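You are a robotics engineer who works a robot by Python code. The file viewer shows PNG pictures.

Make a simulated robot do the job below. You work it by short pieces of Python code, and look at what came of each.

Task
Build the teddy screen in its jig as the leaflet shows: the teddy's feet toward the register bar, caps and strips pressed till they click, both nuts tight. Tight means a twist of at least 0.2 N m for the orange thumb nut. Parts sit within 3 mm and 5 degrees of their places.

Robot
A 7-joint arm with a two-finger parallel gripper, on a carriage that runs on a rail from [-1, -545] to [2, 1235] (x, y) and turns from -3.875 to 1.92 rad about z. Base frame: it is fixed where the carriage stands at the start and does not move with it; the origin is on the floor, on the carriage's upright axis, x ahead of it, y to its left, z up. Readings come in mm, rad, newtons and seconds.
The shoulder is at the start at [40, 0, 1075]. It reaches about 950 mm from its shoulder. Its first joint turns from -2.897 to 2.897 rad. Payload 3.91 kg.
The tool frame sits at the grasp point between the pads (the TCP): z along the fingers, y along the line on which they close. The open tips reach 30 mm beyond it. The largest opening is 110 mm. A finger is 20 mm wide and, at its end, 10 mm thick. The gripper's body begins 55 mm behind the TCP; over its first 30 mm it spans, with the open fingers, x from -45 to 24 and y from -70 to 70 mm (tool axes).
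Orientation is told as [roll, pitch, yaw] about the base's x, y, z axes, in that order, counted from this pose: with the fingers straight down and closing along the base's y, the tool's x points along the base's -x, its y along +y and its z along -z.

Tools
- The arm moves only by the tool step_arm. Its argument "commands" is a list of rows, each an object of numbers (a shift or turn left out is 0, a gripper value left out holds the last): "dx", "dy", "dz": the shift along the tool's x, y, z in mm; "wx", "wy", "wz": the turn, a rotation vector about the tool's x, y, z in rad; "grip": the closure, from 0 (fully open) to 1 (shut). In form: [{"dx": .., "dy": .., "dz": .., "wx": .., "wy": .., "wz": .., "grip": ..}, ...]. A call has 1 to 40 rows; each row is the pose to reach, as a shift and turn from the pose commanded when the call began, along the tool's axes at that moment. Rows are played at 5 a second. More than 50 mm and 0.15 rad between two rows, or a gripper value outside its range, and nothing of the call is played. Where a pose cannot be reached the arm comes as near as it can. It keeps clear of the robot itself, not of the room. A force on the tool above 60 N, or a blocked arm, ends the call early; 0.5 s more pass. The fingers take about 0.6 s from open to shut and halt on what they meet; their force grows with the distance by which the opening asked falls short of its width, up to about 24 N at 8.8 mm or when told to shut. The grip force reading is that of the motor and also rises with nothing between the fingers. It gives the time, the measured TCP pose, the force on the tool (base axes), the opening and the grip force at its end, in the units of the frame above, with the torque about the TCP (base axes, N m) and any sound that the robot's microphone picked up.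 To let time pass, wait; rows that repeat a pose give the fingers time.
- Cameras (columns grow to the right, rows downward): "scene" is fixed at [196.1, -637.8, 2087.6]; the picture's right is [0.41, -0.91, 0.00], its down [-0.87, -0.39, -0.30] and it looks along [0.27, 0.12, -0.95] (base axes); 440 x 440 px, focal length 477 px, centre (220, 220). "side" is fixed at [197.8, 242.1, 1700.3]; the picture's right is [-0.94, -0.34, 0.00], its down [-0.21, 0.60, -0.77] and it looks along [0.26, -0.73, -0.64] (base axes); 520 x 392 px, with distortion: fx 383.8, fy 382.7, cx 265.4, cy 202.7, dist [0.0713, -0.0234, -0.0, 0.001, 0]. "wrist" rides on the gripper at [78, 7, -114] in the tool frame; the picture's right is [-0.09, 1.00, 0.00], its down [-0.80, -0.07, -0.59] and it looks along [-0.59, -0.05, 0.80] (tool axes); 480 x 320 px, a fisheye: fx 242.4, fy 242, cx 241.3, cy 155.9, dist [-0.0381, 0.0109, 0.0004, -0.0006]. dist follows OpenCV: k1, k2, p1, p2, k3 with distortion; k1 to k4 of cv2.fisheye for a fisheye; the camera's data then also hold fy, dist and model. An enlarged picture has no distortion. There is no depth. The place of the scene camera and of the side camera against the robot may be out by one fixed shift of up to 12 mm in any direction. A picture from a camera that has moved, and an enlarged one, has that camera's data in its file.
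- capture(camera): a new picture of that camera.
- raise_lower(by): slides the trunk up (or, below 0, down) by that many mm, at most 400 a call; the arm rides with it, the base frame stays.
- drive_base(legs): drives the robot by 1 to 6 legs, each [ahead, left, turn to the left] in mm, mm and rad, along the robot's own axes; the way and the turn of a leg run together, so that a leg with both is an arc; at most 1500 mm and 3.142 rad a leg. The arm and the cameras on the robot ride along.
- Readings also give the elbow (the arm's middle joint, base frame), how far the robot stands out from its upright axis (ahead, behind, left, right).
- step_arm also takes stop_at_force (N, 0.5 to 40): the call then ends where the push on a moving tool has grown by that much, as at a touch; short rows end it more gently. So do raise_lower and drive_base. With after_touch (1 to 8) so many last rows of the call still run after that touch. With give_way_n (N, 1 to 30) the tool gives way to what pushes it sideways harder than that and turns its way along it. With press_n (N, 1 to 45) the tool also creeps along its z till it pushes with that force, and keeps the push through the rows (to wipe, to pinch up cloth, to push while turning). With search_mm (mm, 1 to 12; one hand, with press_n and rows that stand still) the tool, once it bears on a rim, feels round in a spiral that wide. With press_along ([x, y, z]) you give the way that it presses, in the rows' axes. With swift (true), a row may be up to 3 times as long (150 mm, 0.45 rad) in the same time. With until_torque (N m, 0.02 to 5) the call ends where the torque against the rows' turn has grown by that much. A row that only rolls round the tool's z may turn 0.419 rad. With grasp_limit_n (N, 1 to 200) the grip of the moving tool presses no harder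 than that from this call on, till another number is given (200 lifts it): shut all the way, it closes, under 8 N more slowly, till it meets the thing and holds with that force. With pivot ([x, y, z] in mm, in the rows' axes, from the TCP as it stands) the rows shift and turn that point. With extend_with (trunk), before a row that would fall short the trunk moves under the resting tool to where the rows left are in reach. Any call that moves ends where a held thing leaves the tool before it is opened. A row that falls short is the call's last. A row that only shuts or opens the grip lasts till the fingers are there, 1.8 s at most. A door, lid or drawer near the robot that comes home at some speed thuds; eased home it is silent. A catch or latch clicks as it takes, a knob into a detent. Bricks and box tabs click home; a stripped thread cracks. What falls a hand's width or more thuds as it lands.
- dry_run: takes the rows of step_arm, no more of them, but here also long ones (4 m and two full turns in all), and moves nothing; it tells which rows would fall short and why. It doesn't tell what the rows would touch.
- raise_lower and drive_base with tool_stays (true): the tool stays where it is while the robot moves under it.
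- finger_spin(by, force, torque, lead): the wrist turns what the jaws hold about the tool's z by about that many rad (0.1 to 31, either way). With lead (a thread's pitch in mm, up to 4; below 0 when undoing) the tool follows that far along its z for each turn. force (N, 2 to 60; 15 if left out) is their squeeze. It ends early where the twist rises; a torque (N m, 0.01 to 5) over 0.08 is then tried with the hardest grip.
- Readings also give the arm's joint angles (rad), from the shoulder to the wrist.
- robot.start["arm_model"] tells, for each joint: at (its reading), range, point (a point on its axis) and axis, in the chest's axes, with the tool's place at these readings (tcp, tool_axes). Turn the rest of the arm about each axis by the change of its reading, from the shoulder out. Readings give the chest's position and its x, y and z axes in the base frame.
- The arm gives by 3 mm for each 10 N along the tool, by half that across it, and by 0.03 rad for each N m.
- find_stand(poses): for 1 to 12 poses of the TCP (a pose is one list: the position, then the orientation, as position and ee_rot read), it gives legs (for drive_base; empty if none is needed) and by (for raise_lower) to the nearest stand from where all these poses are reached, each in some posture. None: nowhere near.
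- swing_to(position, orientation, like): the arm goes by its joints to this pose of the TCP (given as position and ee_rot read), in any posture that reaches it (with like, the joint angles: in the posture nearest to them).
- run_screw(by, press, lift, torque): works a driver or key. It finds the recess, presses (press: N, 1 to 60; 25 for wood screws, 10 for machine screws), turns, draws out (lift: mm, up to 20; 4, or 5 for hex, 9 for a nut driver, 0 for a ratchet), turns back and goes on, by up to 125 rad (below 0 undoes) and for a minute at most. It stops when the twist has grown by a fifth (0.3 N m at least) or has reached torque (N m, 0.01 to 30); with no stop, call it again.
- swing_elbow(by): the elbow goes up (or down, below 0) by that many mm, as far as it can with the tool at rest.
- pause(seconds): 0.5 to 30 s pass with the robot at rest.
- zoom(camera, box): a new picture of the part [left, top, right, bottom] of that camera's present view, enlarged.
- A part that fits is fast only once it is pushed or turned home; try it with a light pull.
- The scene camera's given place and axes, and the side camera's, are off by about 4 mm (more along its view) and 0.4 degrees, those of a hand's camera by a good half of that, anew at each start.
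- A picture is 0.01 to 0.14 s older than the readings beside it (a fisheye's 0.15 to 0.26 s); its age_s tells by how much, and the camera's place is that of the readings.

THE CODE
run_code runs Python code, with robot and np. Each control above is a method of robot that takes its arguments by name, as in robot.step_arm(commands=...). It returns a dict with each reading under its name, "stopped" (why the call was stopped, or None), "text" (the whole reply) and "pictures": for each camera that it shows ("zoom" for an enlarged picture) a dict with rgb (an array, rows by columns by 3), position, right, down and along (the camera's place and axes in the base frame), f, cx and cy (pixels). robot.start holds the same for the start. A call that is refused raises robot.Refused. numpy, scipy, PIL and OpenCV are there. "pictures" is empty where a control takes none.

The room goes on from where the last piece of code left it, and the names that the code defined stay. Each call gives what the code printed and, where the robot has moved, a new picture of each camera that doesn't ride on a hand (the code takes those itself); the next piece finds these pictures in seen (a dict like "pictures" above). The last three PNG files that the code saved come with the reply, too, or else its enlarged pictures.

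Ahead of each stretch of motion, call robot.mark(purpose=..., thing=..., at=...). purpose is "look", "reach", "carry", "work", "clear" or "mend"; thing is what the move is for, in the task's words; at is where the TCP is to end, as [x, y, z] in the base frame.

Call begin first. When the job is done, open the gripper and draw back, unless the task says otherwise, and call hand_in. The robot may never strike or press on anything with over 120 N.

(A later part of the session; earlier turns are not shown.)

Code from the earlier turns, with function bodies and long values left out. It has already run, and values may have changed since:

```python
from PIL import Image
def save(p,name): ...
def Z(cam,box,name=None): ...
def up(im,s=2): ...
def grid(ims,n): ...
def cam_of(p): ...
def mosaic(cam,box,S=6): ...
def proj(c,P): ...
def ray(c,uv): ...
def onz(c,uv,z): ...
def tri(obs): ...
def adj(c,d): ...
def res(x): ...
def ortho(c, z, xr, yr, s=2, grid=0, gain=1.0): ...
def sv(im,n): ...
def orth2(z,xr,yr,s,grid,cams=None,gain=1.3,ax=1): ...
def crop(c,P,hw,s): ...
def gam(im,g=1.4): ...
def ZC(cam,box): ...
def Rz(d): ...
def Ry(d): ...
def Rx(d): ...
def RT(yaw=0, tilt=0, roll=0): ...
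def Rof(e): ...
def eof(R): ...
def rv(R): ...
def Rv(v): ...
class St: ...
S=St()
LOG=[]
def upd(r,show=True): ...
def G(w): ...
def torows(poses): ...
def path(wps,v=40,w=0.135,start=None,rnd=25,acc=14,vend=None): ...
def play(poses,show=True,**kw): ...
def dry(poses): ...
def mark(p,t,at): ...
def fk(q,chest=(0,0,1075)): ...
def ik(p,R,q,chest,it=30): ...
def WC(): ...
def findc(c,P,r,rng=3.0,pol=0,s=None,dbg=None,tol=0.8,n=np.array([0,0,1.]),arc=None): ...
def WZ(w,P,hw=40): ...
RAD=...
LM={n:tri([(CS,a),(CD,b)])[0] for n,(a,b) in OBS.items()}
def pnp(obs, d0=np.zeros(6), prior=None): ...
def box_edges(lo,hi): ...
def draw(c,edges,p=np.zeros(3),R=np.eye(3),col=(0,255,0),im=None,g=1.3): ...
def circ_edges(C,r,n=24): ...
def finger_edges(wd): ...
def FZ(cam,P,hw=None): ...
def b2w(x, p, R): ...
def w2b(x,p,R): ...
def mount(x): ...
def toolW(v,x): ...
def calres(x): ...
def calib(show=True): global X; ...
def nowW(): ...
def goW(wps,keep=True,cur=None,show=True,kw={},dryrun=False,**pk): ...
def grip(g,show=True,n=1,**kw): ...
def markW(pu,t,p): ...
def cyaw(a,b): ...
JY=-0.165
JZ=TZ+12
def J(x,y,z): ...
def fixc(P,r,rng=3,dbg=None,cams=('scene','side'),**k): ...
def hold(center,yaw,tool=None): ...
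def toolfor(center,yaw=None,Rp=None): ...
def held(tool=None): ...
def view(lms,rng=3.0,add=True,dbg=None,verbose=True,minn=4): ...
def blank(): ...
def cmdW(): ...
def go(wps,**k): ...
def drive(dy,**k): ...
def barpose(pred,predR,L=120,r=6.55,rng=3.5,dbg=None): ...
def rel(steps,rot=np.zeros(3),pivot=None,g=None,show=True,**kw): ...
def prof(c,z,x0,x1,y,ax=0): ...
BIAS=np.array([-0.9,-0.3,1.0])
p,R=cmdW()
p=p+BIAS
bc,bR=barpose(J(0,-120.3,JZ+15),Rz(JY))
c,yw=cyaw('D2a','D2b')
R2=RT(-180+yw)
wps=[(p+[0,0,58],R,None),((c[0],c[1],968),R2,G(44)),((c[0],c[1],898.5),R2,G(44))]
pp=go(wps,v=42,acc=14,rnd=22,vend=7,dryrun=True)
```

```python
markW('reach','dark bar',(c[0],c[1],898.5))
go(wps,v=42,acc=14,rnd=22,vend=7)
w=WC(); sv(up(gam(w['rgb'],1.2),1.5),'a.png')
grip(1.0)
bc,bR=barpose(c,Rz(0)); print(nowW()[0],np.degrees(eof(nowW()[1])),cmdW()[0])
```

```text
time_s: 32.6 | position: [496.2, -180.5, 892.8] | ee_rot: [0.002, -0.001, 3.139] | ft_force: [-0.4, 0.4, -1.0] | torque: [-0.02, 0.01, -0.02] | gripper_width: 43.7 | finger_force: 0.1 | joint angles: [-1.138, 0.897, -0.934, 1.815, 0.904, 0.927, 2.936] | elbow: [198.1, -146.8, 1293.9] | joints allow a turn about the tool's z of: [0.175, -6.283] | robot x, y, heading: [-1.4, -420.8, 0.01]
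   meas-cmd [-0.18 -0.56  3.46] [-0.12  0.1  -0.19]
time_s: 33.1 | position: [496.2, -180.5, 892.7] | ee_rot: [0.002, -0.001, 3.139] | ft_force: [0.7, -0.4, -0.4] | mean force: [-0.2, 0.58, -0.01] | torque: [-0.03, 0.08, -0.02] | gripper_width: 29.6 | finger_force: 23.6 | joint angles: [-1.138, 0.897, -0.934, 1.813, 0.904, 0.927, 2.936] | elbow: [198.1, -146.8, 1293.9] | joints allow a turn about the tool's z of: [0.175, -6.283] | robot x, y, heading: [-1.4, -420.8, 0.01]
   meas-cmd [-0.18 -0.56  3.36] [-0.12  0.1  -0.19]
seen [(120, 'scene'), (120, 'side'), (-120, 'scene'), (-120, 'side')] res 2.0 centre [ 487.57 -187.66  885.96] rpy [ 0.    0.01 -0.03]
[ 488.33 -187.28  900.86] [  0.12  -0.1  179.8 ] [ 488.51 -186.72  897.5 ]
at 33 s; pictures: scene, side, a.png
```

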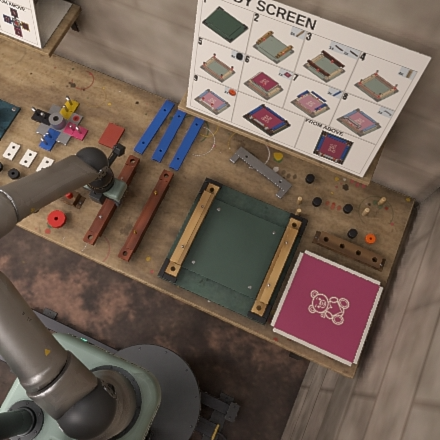

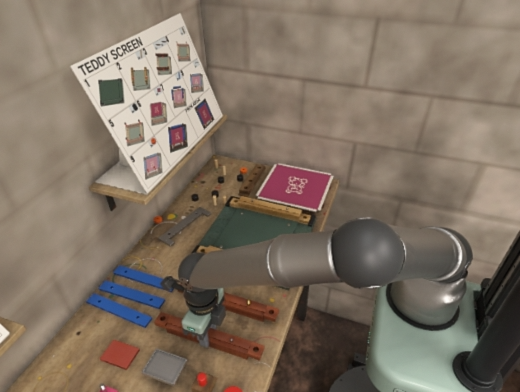

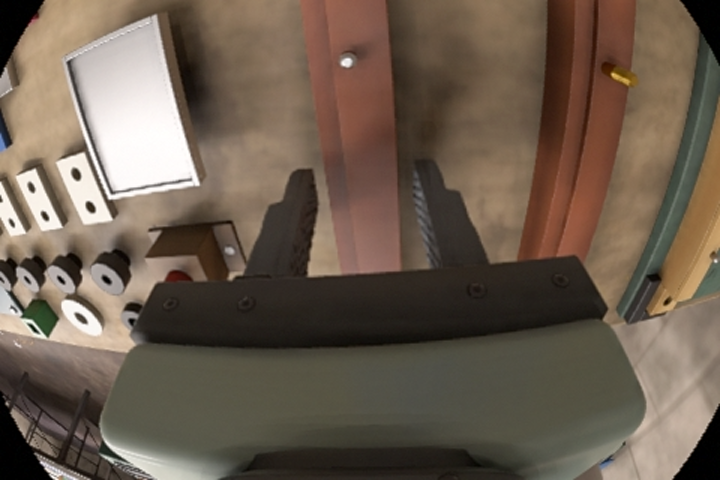

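```python
def skew(v): return np.array([[0,-v[2],v[1]],[v[2],0,-v[0]],[-v[1],v[0],0]])
S.P=np.diag([2.,2,2,.003,.003,.003])**2
def kf_pred(dp):
    F=np.eye(6); F[:3,3:]=-skew(dp); L=np.linalg.norm(dp)
    S.P=F@S.P@F.T+np.diag([0.1+0.002*L]*3+[0.0002+2e-6*L]*3)**2
def kf_upd(p,R,sp=0.65,sr=0.0025):
    y=np.r_[p-S.cp,rv(R@S.cR.T)]; K=S.P@np.linalg.inv(S.P+np.diag([sp]*3+[sr]*3)**2); x=K@y
    S.cp=S.cp+x[:3]; S.cR=Rv(x[3:])@S.cR; S.P=(np.eye(6)-K)@S.P
def kf_reset(): S.cp=S.p.copy(); S.cR=S.R.copy(); S.P=np.diag([.7,.7,.7,.002,.002,.002])**2
def upd(r,show=True):
    S.r=r; S.p=np.array(r['position'],float); S.R=Rof(r['ee_rot'])
    LOG.append((r['time_s'],S.p.copy(),S.R.copy(),S.cp.copy(),S.cR.copy()))
    t=[l for l in r['text'].split('\n') if not l.startswith(('chest axes','stands out','trunk travel','chest pos','robot x','joints allow'))]
    if show: print(' | '.join(t)); print('   meas-cmd',S.p-S.cp,np.degrees(rv(S.R@S.cR.T)),'W',nowW()[0])
    else:
        t=[l for l in t if not l.startswith(('time_s','position','ee_rot','ft_force','mean force','torque','gripper_w','finger_f','joint ang','elbow'))]
        if t: print(t)
def play(poses,show=True,**kw):
    r=None
    for i in range(0,len(poses),40):
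        ch=poses[i:i+40]; c0=S.cp.copy()
        r=robot.step_arm(commands=torows(ch),**kw)
        if ch[-1][2] is not None: S.g=ch[-1][2]
        if r['stopped'] or any(k in kw for k in('press_n','give_way_n')):
            upd(r,show); kf_reset()
            if r['stopped']: print('STOPPED:',r['stopped']); break
        else:
            S.cp=np.array(ch[-1][0],float); S.cR=ch[-1][1]; upd(r,show); kf_pred(S.cp-c0)
            if np.linalg.norm(r['ft_force'])<3.5 and np.linalg.norm(S.cp-c0)>0.01 and i+40>=len(poses): kf_upd(S.p,S.R)
    return r
kf_upd(S.p,S.R); BIAS=np.zeros(3)
del LM['D2a'],LM['D2b']
hold(bc,-0.03); print(S.hp)
p,R=nowW()
tB=J(120.0,-0.7,JZ+30)
tp,tR=toolfor(tB+[0,0,19],90+JY); print(tp,np.degrees(eof(tR)))
markW('carry','dark bar',tp-[0,0,19])
go([(p+[0,0,55],R,None),(p+[15,-60,72],RT(-170),None),(tp+[-25,60,50],RT(-100),None),(tp+[0,0,40],tR,None),(tp,tR,None)],v=42,acc=12,vend=7,rnd=25)
hc,hR=held(); dbg=[]; bc,bR=barpose(hc,hR,dbg=dbg); print('want',tB, LM['La'],LM['Rha'])
sv(grid(dbg,4),'a.png')
```

```text
[-0.74  0.35 14.9 ]
[ 620.48 -542.97  931.75] [  0.12  -0.1  -90.33]
time_s: 37.2 | position: [627.8, -535.0, 925.6] | ee_rot: [0.001, 0.007, -1.575] | ft_force: [-2.0, -0.4, 5.9] | torque: [0.21, 0.17, -0.01] | gripper_width: 29.4 | finger_force: 23.8 | joint angles: [-0.183, 0.867, -0.623, 1.456, 0.567, 1.004, 1.002] | elbow: [346.7, -381.2, 1297.4]
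   meas-cmd [-0.83  1.09  1.95] [0.49 0.1  0.04] W [ 619.66 -541.89  933.7 ]
seen [(120, 'side'), (-120, 'scene')] res 0.3 centre [ 617.83 -542.95  922.13] rpy [ 0.11 -1.02 89.36]
want [ 620.86 -543.74  897.85] [ 621.3  -423.62  882.85] [ 620.02 -664.18  882.85]
at 37 s; pictures: scene, side, a.png
```

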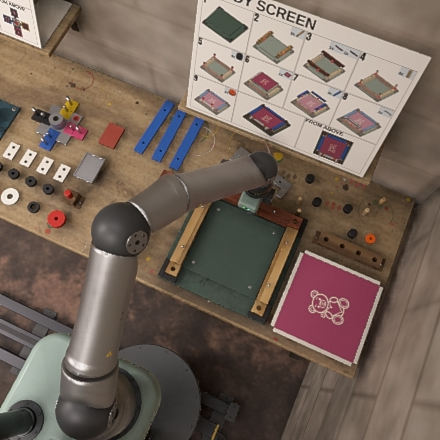

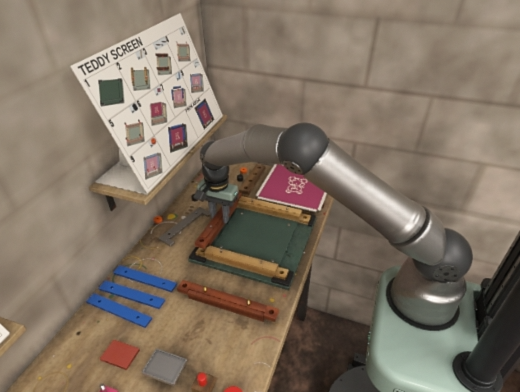

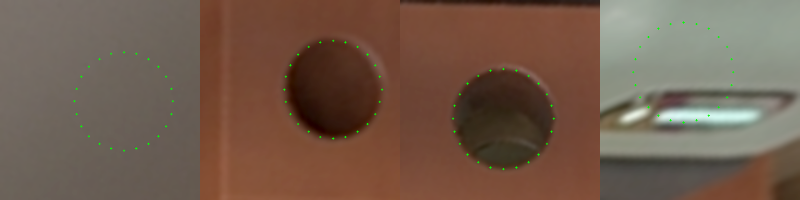

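```python
print(S.r['text'])
g1=ZC('side',[180,150,300,270]); g2=ZC('scene',[195,135,315,255]); sv(up(gam(g1['rgb']),2.2),'b.png'); sv(up(gam(g2['rgb']),2),'c.png')
w=WC(); sv(up(gam(w['rgb'],1.2),2),'a.png')
```

```text
time_s: 37.2
position: [627.8, -535.0, 925.6]
ee_rot: [0.001, 0.007, -1.575]
ft_force: [-2.0, -0.4, 5.9]
torque: [0.21, 0.17, -0.01]
gripper_width: 29.4
finger_force: 23.8
joint angles: [-0.183, 0.867, -0.623, 1.456, 0.567, 1.004, 1.002]
elbow: [346.7, -381.2, 1297.4]
joints allow a turn about the tool's z of: [2.269, -5.061]
trunk travel left (down, up): [-521.0, 69.0]
robot x, y, heading: [-1.4, -420.8, 0.01]
stands out: [685.0, 209.0, 1865.0, 337.0]
chest position: [-1.6, -420.3, 1075.5]
chest axes: [[1.0, 0.0076, 0.0004], [-0.0076, 1.0, 0.0], [-0.0004, 0.0, 1.0]]
at 37 s; pictures: b.png, c.png, a.png
```

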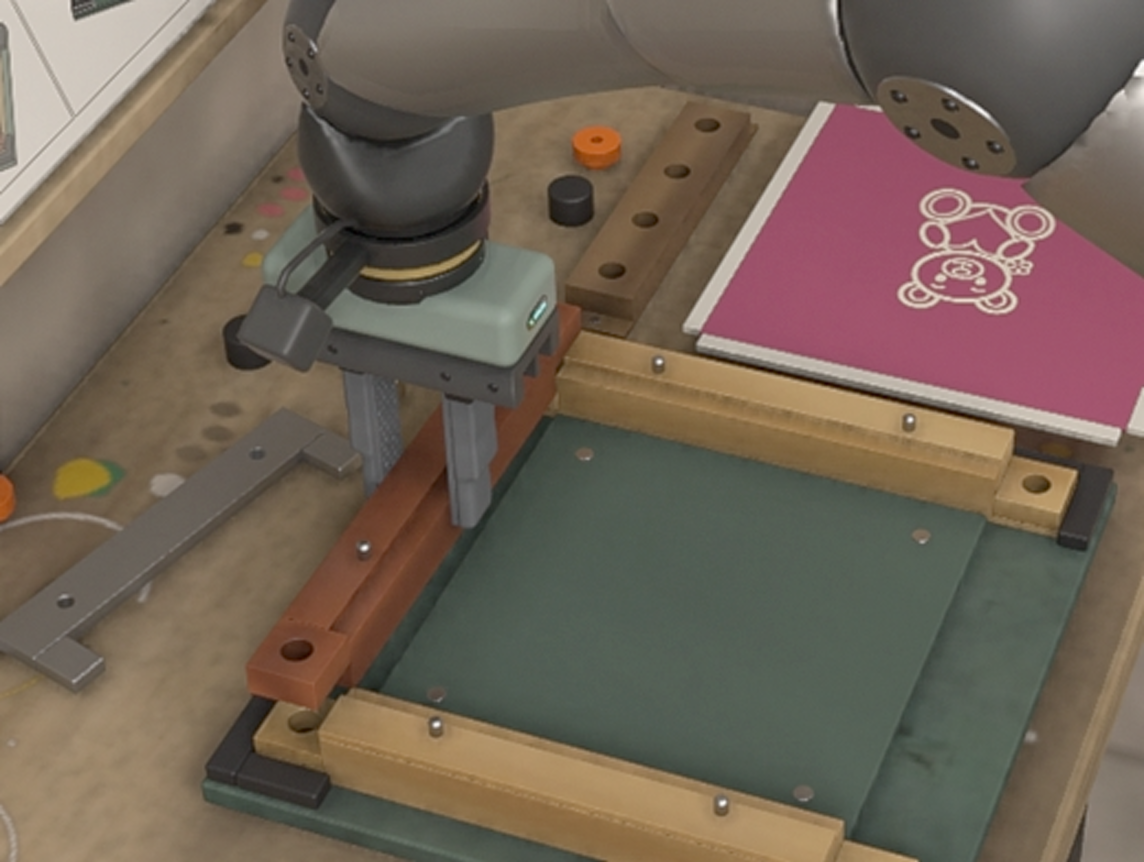

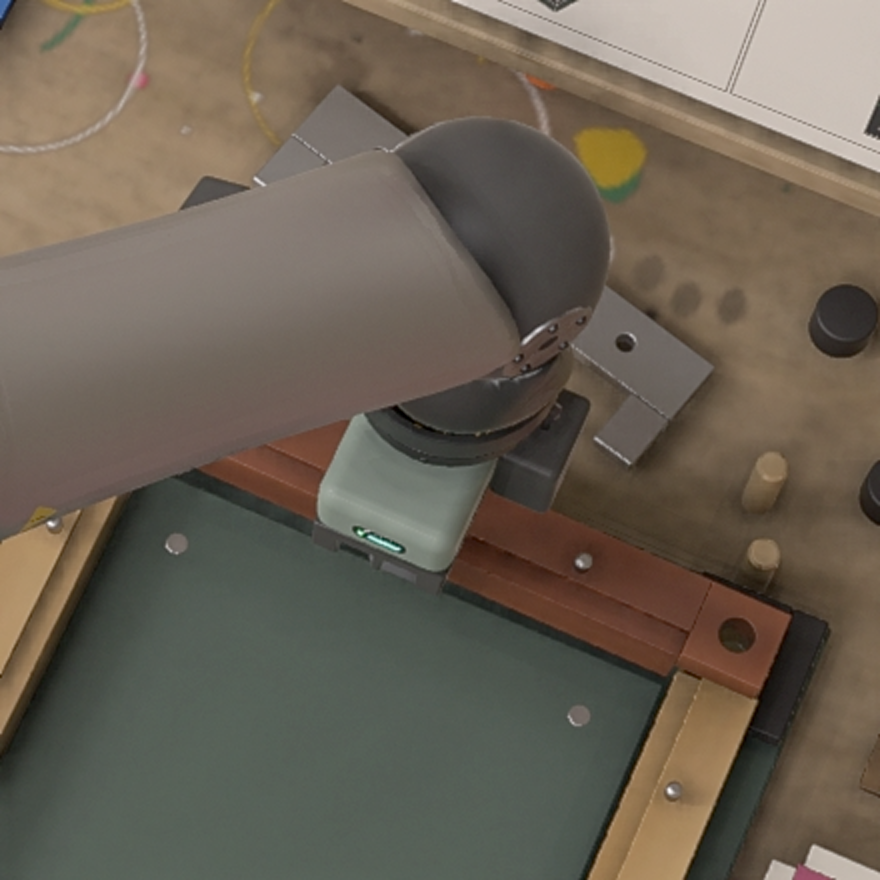

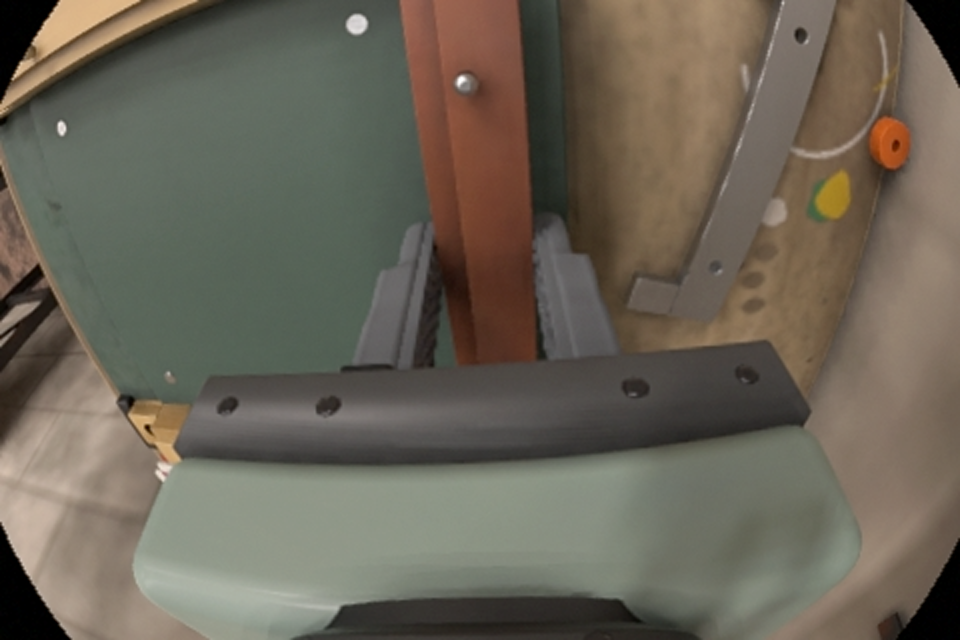

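```python
def bar_edges(kind):
    # origin: top centre; rebate on +y
    E=box_edges((-104.6,-14.8,-30),(104.6,14.8,-4.5))+box_edges((-104.6,-14.8,-4.5),(104.6,6,0))
    z0,z1=(-15,0) if kind=='dark' else (-30,-15)
    for sg in(1,-1):
        E+=box_edges((sg*104.6,-14.8,z0),(sg*135,14.8,z1))+circ_edges((sg*120,0,z1),6.55)+circ_edges((sg*60,0,0),3,12)
    return E
v=view(list(LM),add=False)
hc,hR=held(v['tool']); print(hc)
ims=[]
for cam,P in [('side',J(115,115,900)),('scene',J(115,-115,900)),('side',J(115,-115,900))]:
    c=crop(FZ(cam,P),P,70,5); im=draw(c,bar_edges('dark'),hc,hR); ims.append(np.vstack([gam(c['rgb'],1.3),im]))
sv(np.hstack(ims),'a.png')
```

```text
used ['js1', 'js3', 'js4'] res 0.11
tool by view [ 619.28 -542.64  932.96] [  0.05   0.55 -90.38] | view-reading [-0.38 -0.75 -0.75] [ 0.15 -0.04 -0.1 ] | view-cmd [-1.2   0.34  1.21] [ 0.65  0.06 -0.05]
[ 619.64 -543.24  918.05]
at 37 s; pictures: none, as the robot has not moved
```

View /workdir/runs/start0/a.png

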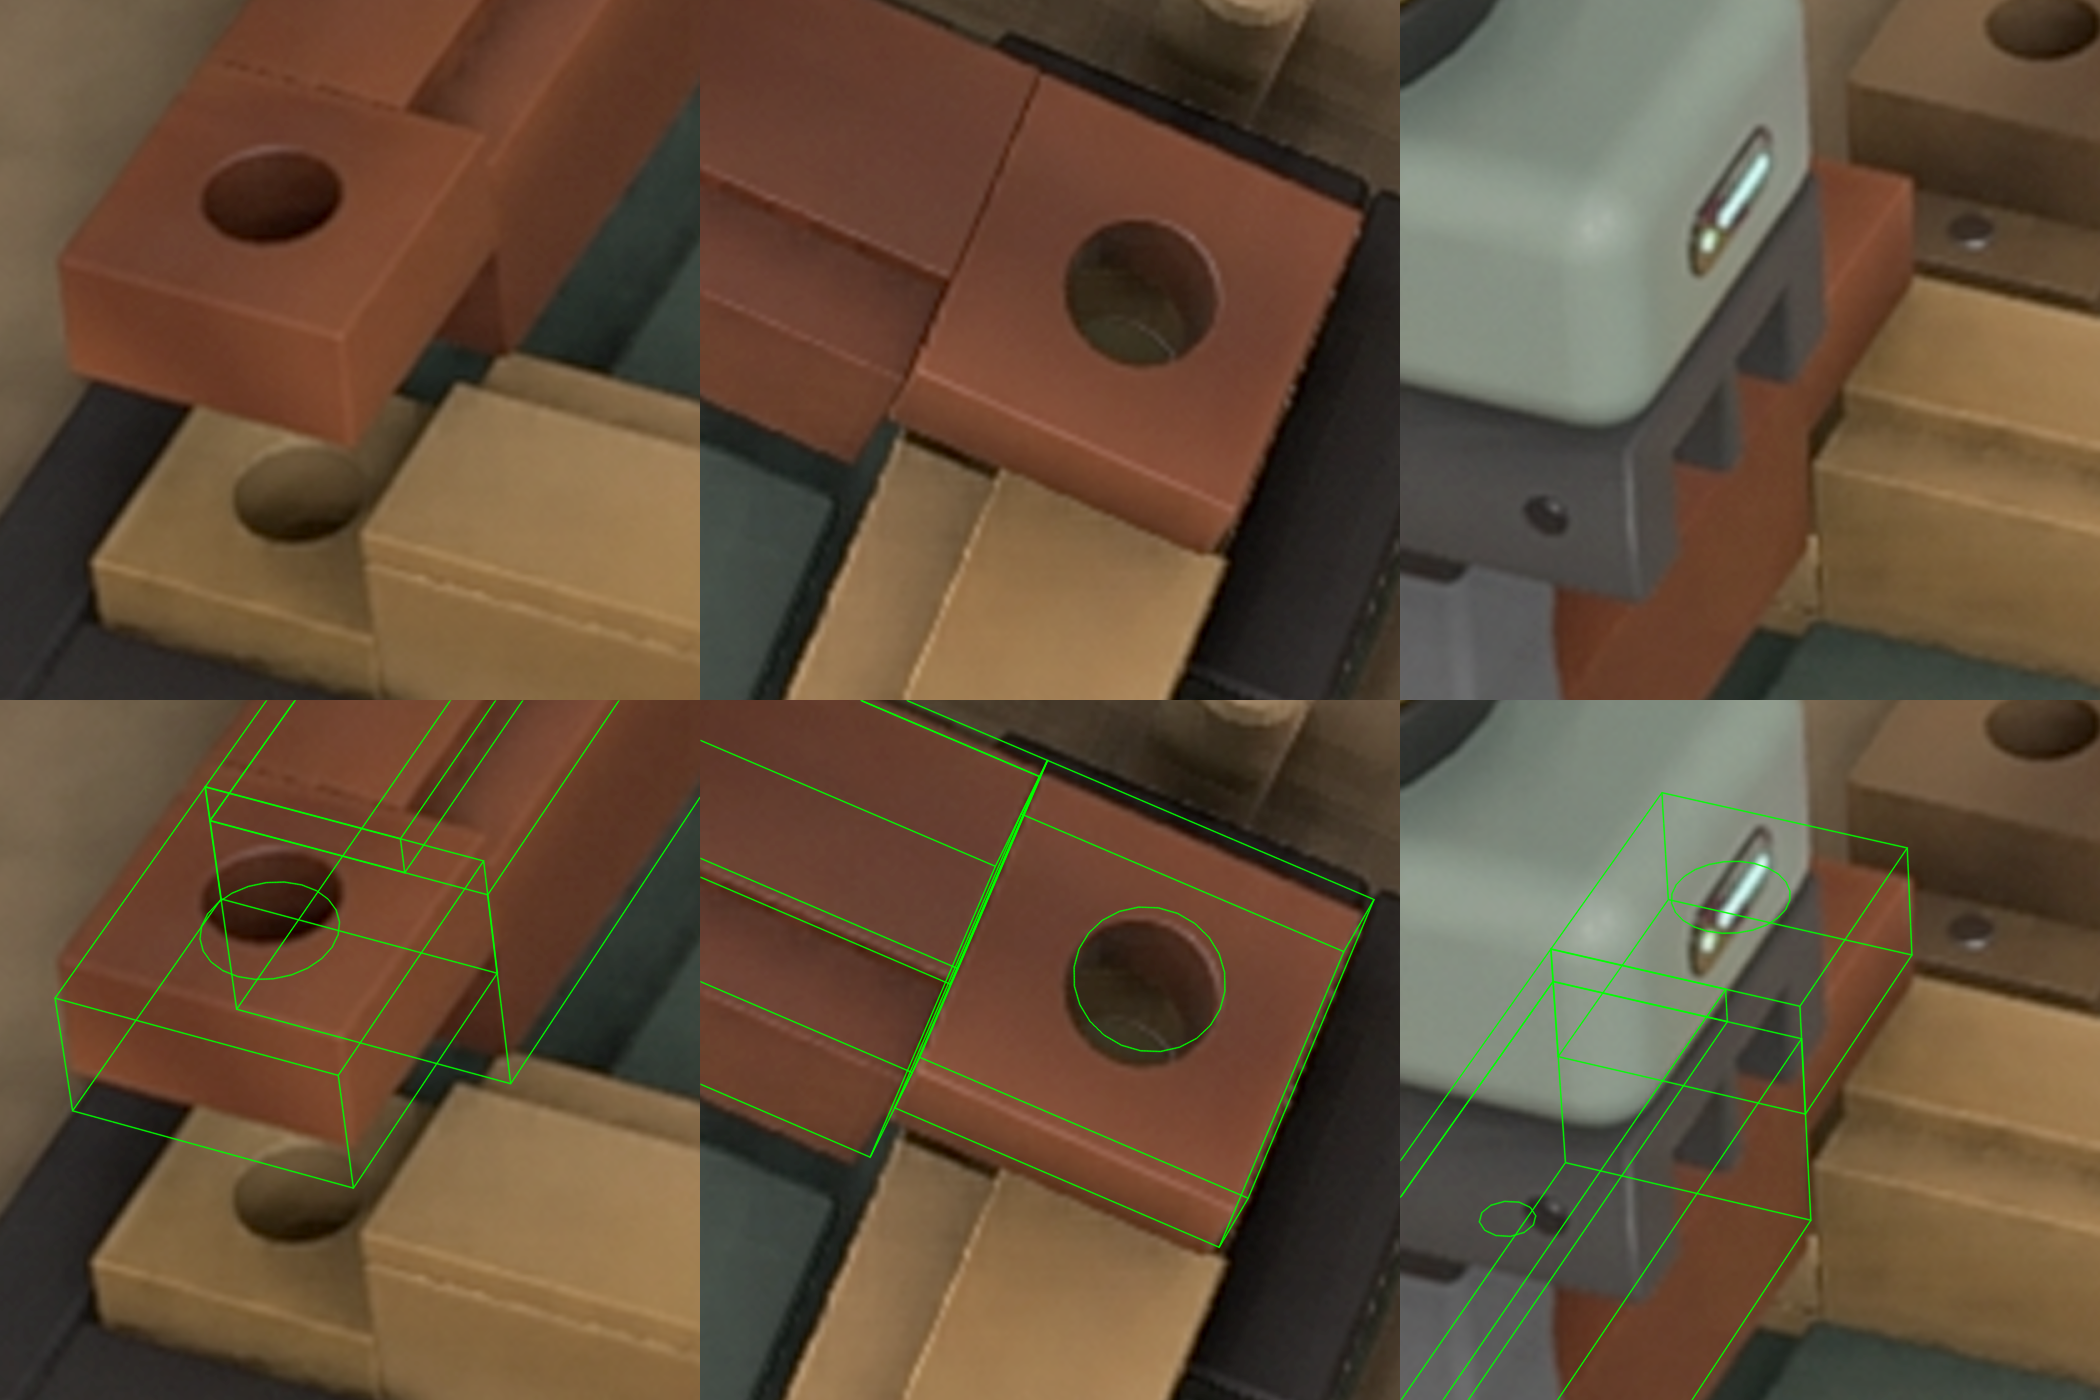

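```python
PL=fixc(np.array([620,-423,924.0]),6.55,cams=('side',)); PR=fixc(np.array([619,-663,913.5]),6.55,cams=('scene',)); print(PL,PR,np.linalg.norm(PL[0]-PR[0]))
for n in('La','Lb','Rha','Rhb'): print(n,LM[n],fixc(LM[n],6.55))
blank()
```

```text
(array([ 619.37, -423.28,  924.  ]), 'side') (array([ 618.77, -663.08,  913.5 ]), 'scene') 240.03393858271951
La [ 621.3  -423.62  882.85] (array([ 621.09, -423.32,  882.85]), 'side')
Lb [ 381.32 -422.6   882.85] (array([ 381.31, -422.56,  882.54]), 'both 0.04')
Rha [ 620.02 -664.18  882.85] (None, 'none')
Rhb [ 380.02 -663.51  882.85] (array([ 380.04, -663.52,  882.27]), 'both 0.03')
at 37 s; pictures: a.png
```

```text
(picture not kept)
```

```python
ex=(PL[0]-PR[0]); ex/=np.linalg.norm(ex); ey=np.cross([0,0,1],ex); ey/=np.linalg.norm(ey); bR=np.c_[ex,ey,np.cross(ex,ey)]; bc=(PL[0]+PR[0])/2
p,R=v['tool']; S.hp=R.T@(bc-p); S.hR=R.T@bR
tB=np.array([620.9,-543.85,JZ+30])
tp,tR=toolfor(tB+[0,0,19],90+JY-0.1); print(tp,np.degrees(eof(tR)),cmdW()[0])
markW('mend','dark bar',tp)
p0,R0_=cmdW()
go([(p0+[0.5,0,3.5],R0_,None),(tp+[0,0,2],tR,None),(tp,tR,None)],v=6,acc=6,rnd=0,w=0.04)
hc,hR=held(); dbg=[]; bc,bR=barpose(hc,hR,dbg=dbg); print('pred',hc,'want',tB)
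v=view(list(LM),add=False); print(held(v['tool'])[0])
sv(grid(dbg,4),'a.png')
```

```text
[ 621.12 -542.69  931.02] [  0.06  -1.96 -90.51] [ 620.48 -542.97  931.75]
time_s: 38.2 | position: [628.1, -535.9, 921.8] | ee_rot: [0.004, -0.02, -1.579] | ft_force: [0.3, -1.1, 0.6] | torque: [0.22, -0.02, 0.1] | gripper_width: 29.4 | finger_force: 23.9 | joint angles: [-0.201, 0.873, -0.635, 1.463, 0.555, 0.983, 1.018] | elbow: [346.5, -373.3, 1293.2]
   meas-cmd [-1.16 -0.1  -1.12] [ 0.81 -0.13 -0.01] W [ 619.96 -542.79  929.9 ]
seen [(-120, 'scene')] res 0.1 centre [ 618.02 -543.39  915.09] rpy [-0.13 -0.85 89.6 ]
pred [ 619.77 -543.75  915.72] want [ 620.9  -543.85  897.85]
used ['js1', 'js3', 'js4'] res 0.09
tool by view [ 620.24 -542.45  930.16] [  0.21  -1.03 -90.48] | view-reading [0.28 0.33 0.25] [ 0.12 -0.03  0.03] | view-cmd [0.03 0.36 0.36] [ 0.59 -0.1   0.05]
[ 620.06 -543.39  915.97]
at 38 s; pictures: scene, side, a.png
```

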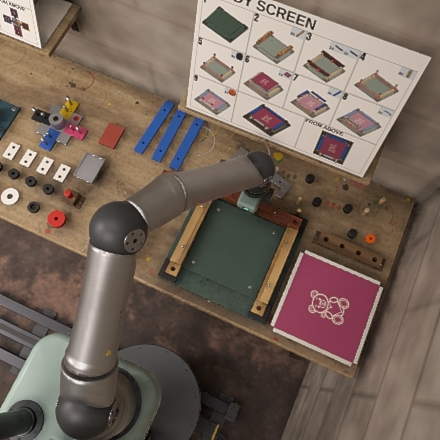

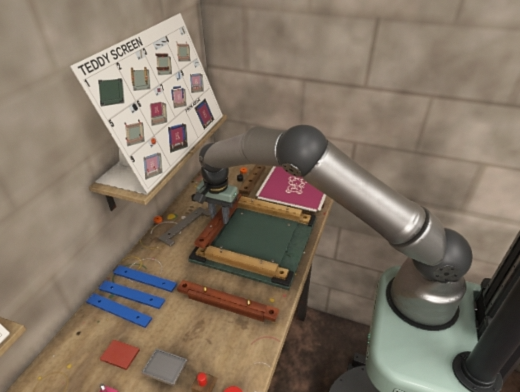

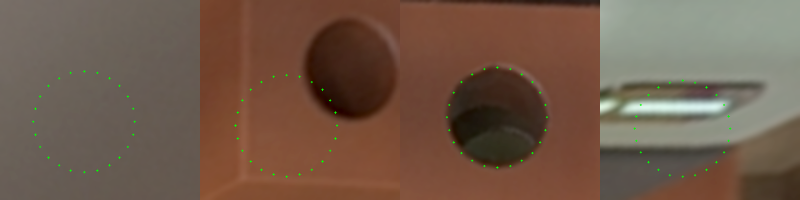

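```python
PL=fixc(np.array([620,-423,924.0]),6.55,cams=('side',)); PR=fixc(np.array([619,-663,908]),6.55,cams=('scene',)); print(PL,PR,np.linalg.norm(PL[0]-PR[0]))
ex=(PL[0]-PR[0]); ex/=np.linalg.norm(ex); ey=np.cross([0,0,1],ex); ey/=np.linalg.norm(ey); bR=np.c_[ex,ey,np.cross(ex,ey)]; bc=(PL[0]+PR[0])/2
ims=[]
for cam,P in [('side',J(115,115,900)),('scene',J(115,-115,900)),('side',J(115,-115,900))]:
    c=crop(FZ(cam,P),P,70,4); im=draw(c,bar_edges('dark'),bc,bR); ims.append(np.vstack([gam(c['rgb'],1.3),im]))
for n in('La','Lb','Rhb'): print(n,LM[n],fixc(LM[n],6.55))
Image.fromarray(np.hstack(ims)).save('d.png')
```

```text
(array([ 620.7 , -424.99,  924.  ]), 'side') (array([ 619.08, -663.45,  908.  ]), 'scene') 239.00710468939218
La [ 621.3  -423.62  882.85] (array([ 621.09, -423.34,  882.85]), 'side')
Lb [ 381.32 -422.6   882.85] (array([ 381.32, -422.56,  882.53]), 'both 0.05')
Rhb [ 380.02 -663.51  882.85] (array([ 379.67, -663.45,  882.3 ]), 'both 0.04')
at 38 s; pictures: d.png
```

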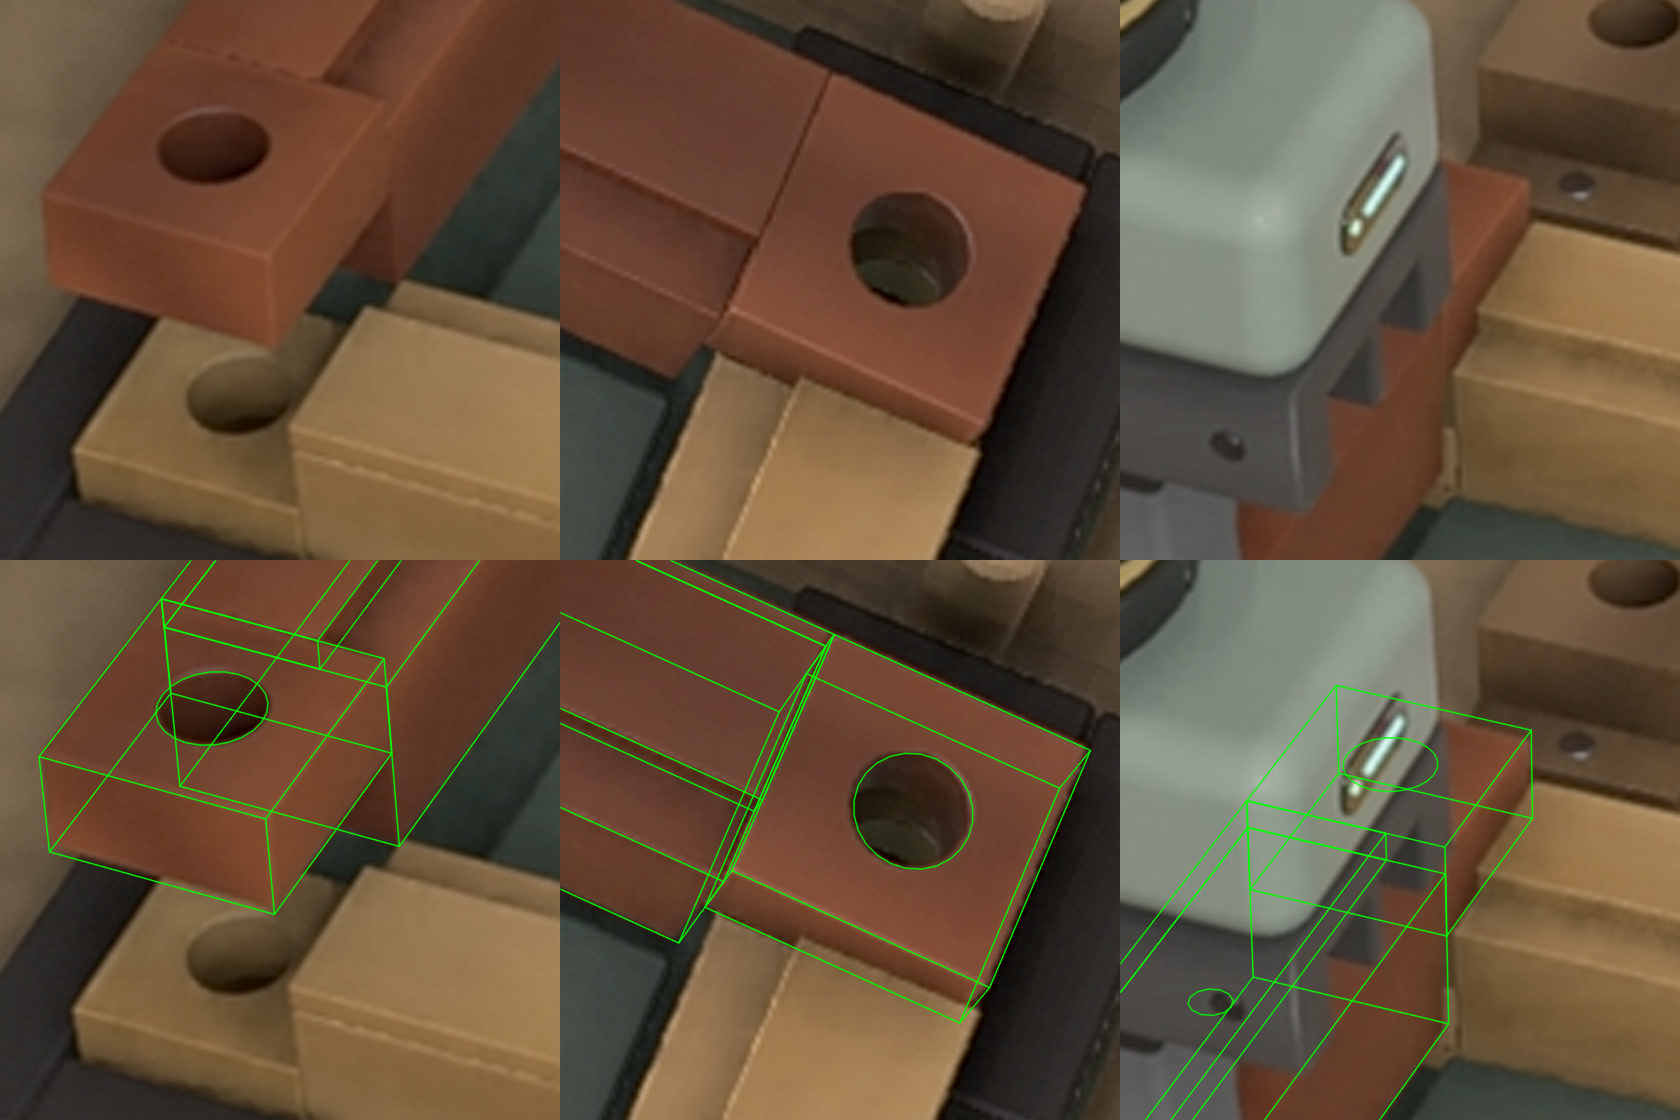

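```python
p,R=v['tool']; piv=np.array([619.08,-663.45,908.])-p
def about(ang,sh):
    Q=Rx(ang); return (S.cp+piv-Q@piv+np.array(sh,float),Q@S.cR,None)
rows=[about(0.5,(0.7,-0.3,0)),about(0.5,(1.6,-0.5,0)),about(-0.6,(1.5,-0.6,0)),about(-1.7,(1.3,-0.7,0)),about(-2.6,(1.2,-0.7,0)),about(-3.5,(1.2,-0.6,0))]
play(rows,stop_at_force=3)
ims=[]
hc=np.array([620.8,-543.9,908.]); dbg=[]
bc,bR=barpose(hc,Rz(90+JY),dbg=dbg)
for cam,P in [('side',J(115,115,900)),('scene',J(115,-115,900)),('side',J(115,-115,900))]:
    c=crop(FZ(cam,P),P,70,4); im=draw(c,bar_edges('dark'),bc,bR); ims.append(im)
sv(np.hstack(ims),'e.png')
```

```text
time_s: 39.8 | position: [628.9, -534.9, 916.0] | ee_rot: [0.0, -0.079, -1.577] | ft_force: [-0.6, -0.6, 1.8] | torque: [0.25, 0.01, 0.01] | gripper_width: 29.4 | finger_force: 24.2 | joint angles: [-0.239, 0.894, -0.661, 1.464, 0.525, 0.953, 1.054] | elbow: [349.9, -367.4, 1287.8]
   meas-cmd [-0.66  0.5   1.73] [0.59 0.19 0.12] W [ 620.75 -541.79  924.1 ]
seen [(120, 'side'), (-120, 'scene')] res 0.4 centre [ 620.61 -544.17  912.25] rpy [ 0.   -0.52 89.33]
at 40 s; pictures: scene, side, e.png
```

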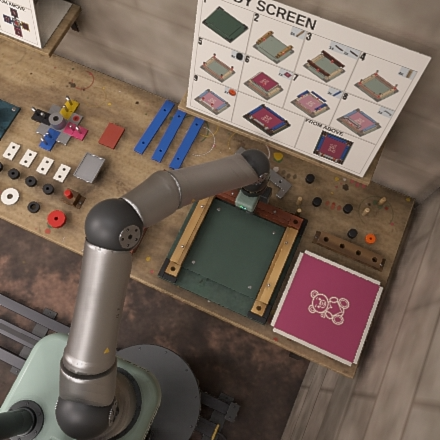

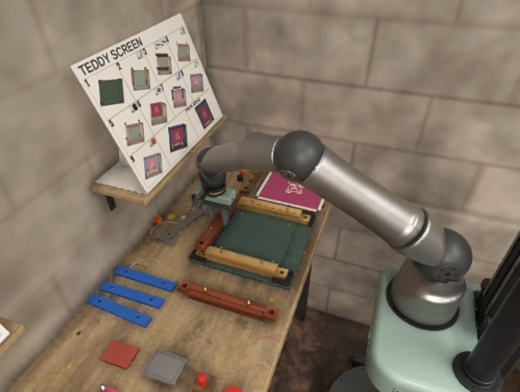

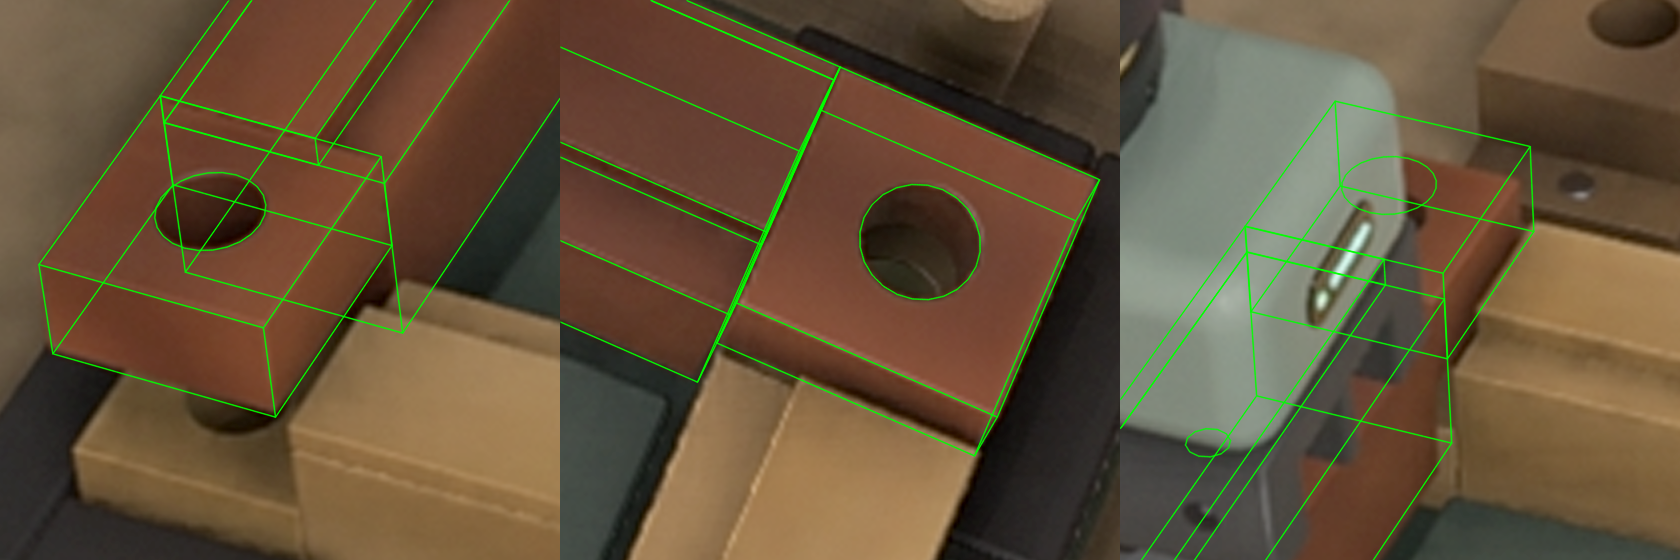

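```python
rel([(0,-0.7,0),(0,-1.3,0)],rot=(0,0,np.radians(0.2)),stop_at_force=4)
dbg=[]; bc,bR=barpose(np.array([620.8,-544.5,908.]),Rz(90+JY),dbg=dbg); ims=[]
for cam,P in [('side',J(115,115,900)),('scene',J(115,-115,900)),('side',J(115,-115,900))]:
    c=crop(FZ(cam,P),P,70,3); im=draw(c,bar_edges('dark'),bc,bR); ims.append(im)
for n in('Lb','Rhb'): print(n,LM[n],fixc(LM[n],6.55))
sv(np.hstack(ims),'e.png')
```

```text
time_s: 40.3 | position: [629.3, -534.4, 914.4] | ee_rot: [0.002, -0.079, -1.576] | ft_force: [0.3, 1.0, 1.1] | torque: [0.28, 0.05, -0.13] | gripper_width: 29.4 | finger_force: 24.0 | joint angles: [-0.237, 0.894, -0.66, 1.466, 0.527, 0.948, 1.049] | elbow: [349.9, -367.4, 1287.8]
   meas-cmd [ 0.01  2.08 -0.52] [ 0.45  0.03 -0.04] W [ 621.15 -541.29  922.5 ]
seen [(120, 'side'), (-120, 'scene')] res 0.4 centre [ 620.26 -544.19  912.34] rpy [ 0.   -0.56 89.28]
Lb [ 381.32 -422.6   882.85] (array([ 381.32, -422.56,  882.53]), 'both 0.04')
Rhb [ 380.02 -663.51  882.85] (array([ 379.66, -663.45,  882.29]), 'both 0.05')
at 40 s; pictures: scene, side, e.png
```

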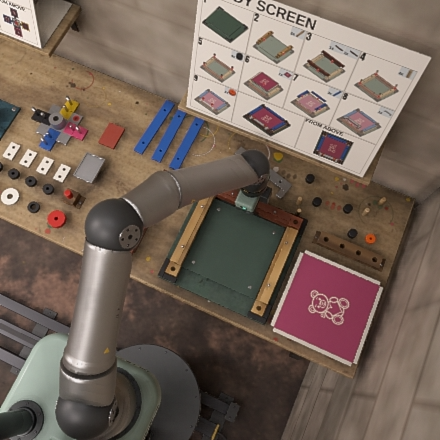

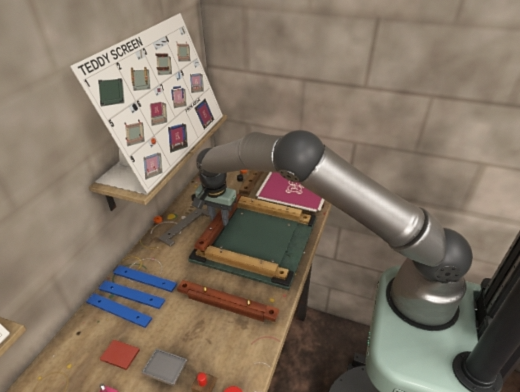

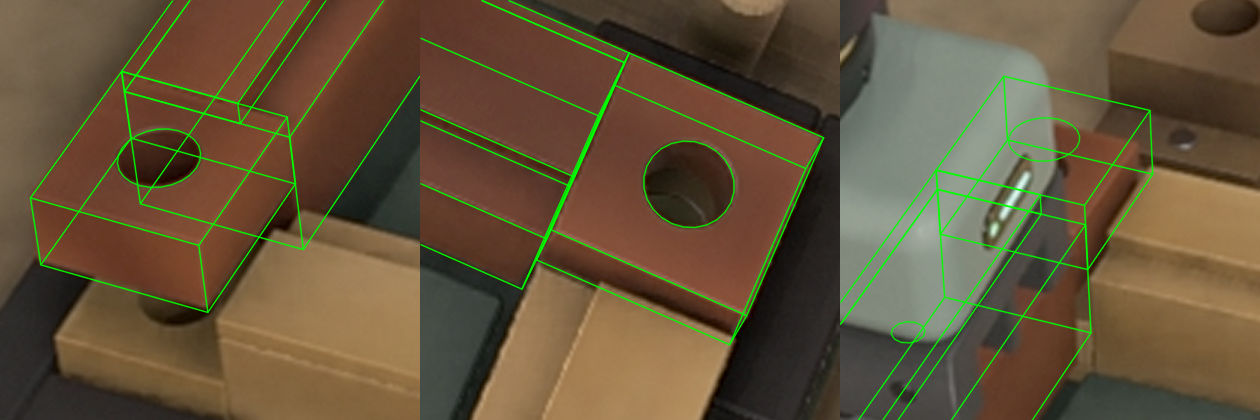

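```python
rel([(0,-0.8,0.2),(0,-1.6,0.2)],stop_at_force=5)
def two(zl,zr):
    PL=fixc(np.array([621,-424,zl]),6.55,cams=('side',)); PR=fixc(np.array([620,-664,zr]),6.55); print(PL,PR)
two(913.2,904.5)
ims=[]
for cam,P in [('side',J(115,115,900)),('scene',J(115,-115,900)),('side',J(115,-115,900))]:
    c=crop(FZ(cam,P),P,70,3); ims.append(gam(c['rgb']))
sv(np.hstack(ims),'e.png')
```

```text
time_s: 40.9 | position: [629.5, -535.8, 914.7] | ee_rot: [0.004, -0.087, -1.572] | ft_force: [-0.2, 3.3, -0.2] | torque: [0.04, 0.04, -0.05] | gripper_width: 29.4 | finger_force: 24.1 | joint angles: [-0.239, 0.895, -0.661, 1.468, 0.524, 0.944, 1.049] | elbow: [348.0, -366.4, 1293.6]
   meas-cmd [ 0.21  1.62 -0.2 ] [-0.11 -0.09  0.2 ] W [ 621.35 -542.69  922.8 ]
(array([ 620.87, -424.38,  913.2 ]), 'side') (array([ 621.11, -665.2 ,  904.5 ]), 'scene')
at 41 s; pictures: scene, side, e.png
```

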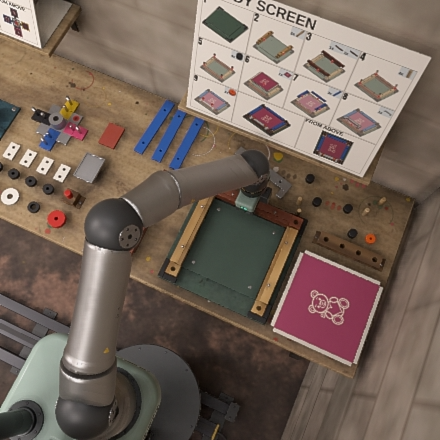

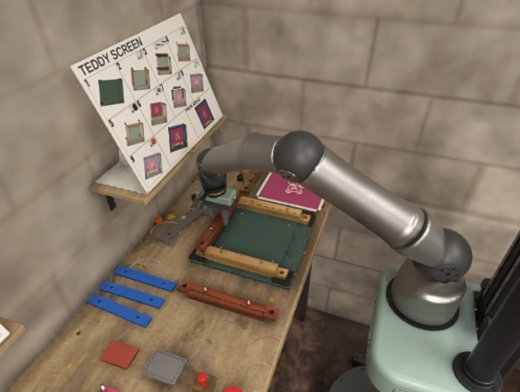

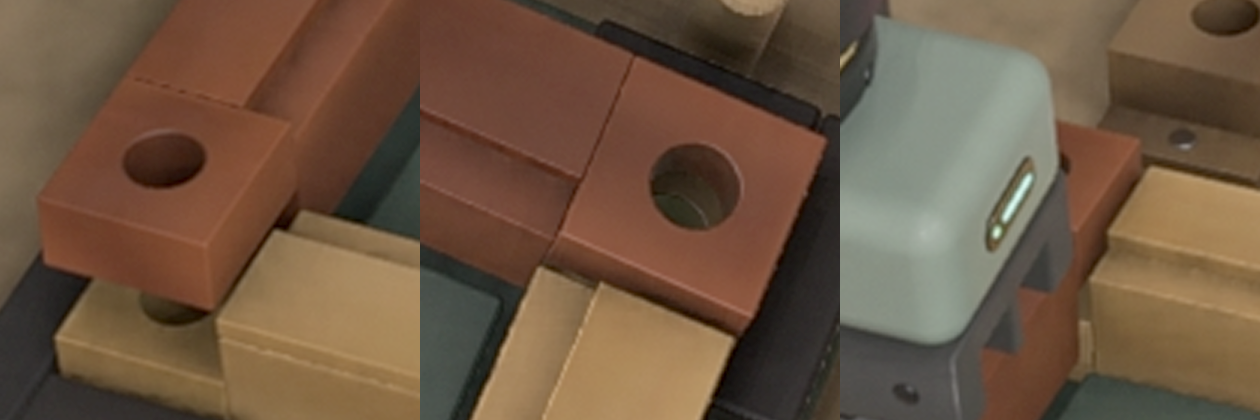

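```python
markW('carry','dark bar',nowW()[0]-[0,0,10])
piv=np.array([0,-1,-14.])
def about(ang,sh,yaw=0):
    Q=Rz(yaw)@Rx(ang); return (S.cp+piv-Q@piv+np.array(sh,float),Q@S.cR,None)
rows=[about(-0.3,(0.5,0,-1.5),-.2),about(-0.8,(0.5,0.2,-4),-.2),about(-1.3,(0.4,0.8,-7),-.2),about(-1.7,(0.2,1.3,-9.5),-.2),about(-1.8,(0.1,1.4,-11),-.2)]
play(rows,stop_at_force=5)
two(JZ+30,JZ+30)
ims=[]
for cam,P in [('side',J(115,115,900)),('scene',J(115,-115,900)),('side',J(115,-115,900))]:
    c=crop(FZ(cam,P),P,70,3); ims.append(gam(c['rgb']))
sv(np.hstack(ims),'e.png')
```

```text
time_s: 42.2 | position: [630.5, -535.0, 910.1] | ee_rot: [-0.003, -0.105, -1.58] | ft_force: [-0.3, 1.6, -1.2] | torque: [0.17, 0.06, -0.05] | gripper_width: 29.4 | finger_force: 24.1 | joint angles: [-0.251, 0.908, -0.672, 1.461, 0.515, 0.942, 1.07] | elbow: [350.5, -359.2, 1285.1] | stopped in row 4: the force on the tool changed by as much as was asked; the commanded pose now lies on the row's line, as far along as the tool got
   meas-cmd [ 1.14  2.01 -4.76] [-1.12  0.34 -0.33] W [ 622.35 -541.89  918.2 ]
STOPPED: stopped in row 4: the force on the tool changed by as much as was asked; the commanded pose now lies on the row's line, as far along as the tool got
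(None, 'none') (array([ 622.91, -664.96,  897.85]), 'scene')
at 42 s; pictures: scene, side, e.png
```

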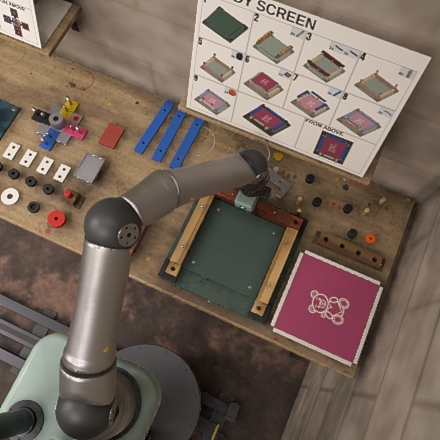

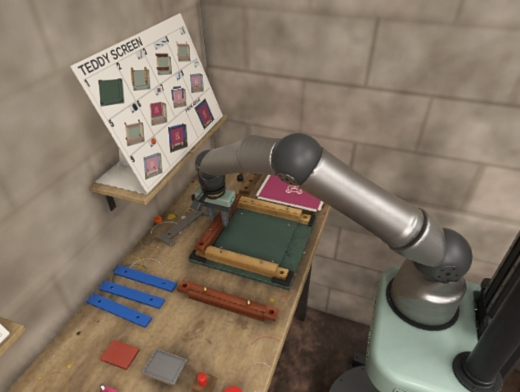

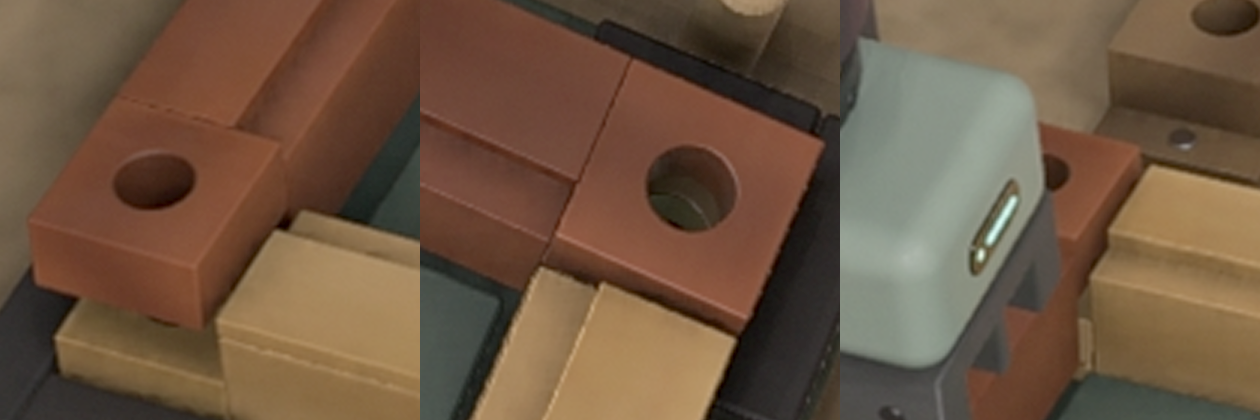

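```python
for zl,zr in((906,903),(907.5,903)):
    PL=fixc(np.array([623,-424,zl]),6.55,cams=('side',),rng=4); PR=fixc(np.array([621,-664,zr]),6.55,cams=('scene',)); print(PL,PR,np.linalg.norm(PL[0]-PR[0]))
c=FZ('side',PR[0]); print(findc(c,PR[0],6.55,3,arc=(170,300)))
v=view(list(LM),add=False)
for n in('Lb','Rhb'): print(n,LM[n],fixc(LM[n],6.55))
blank()
```

```text
(array([ 624.18, -425.61,  906.  ]), 'side') (array([ 621.09, -664.85,  903.  ]), 'scene') 239.27797622062766
(array([ 623.31, -424.32,  907.5 ]), 'side') (array([ 621.09, -664.84,  903.  ]), 'scene') 240.57707094119482
{'P': array([ 620.83, -663.7 ,  903.  ]), 'r': np.float64(6.549387326519132), 'rms': 0.05526669450220023, 'inl': 0.75, 'uv': array([259.1 , 197.04])}
used ['js1', 'js3', 'js4'] res 0.07
tool by view [ 623.01 -542.04  918.61] [ -0.21  -5.82 -90.45] | view-reading [ 0.66 -0.15  0.41] [ 0.2  -0.01  0.12] | view-cmd [ 0.66 -0.15  0.41] [ 0.2  -0.01  0.12]
Lb [ 381.32 -422.6   882.85] (array([ 381.32, -422.55,  882.53]), 'both 0.04')
Rhb [ 380.02 -663.51  882.85] (array([ 379.69, -663.63,  882.46]), 'both 0.03')
at 42 s; pictures: a.png
```

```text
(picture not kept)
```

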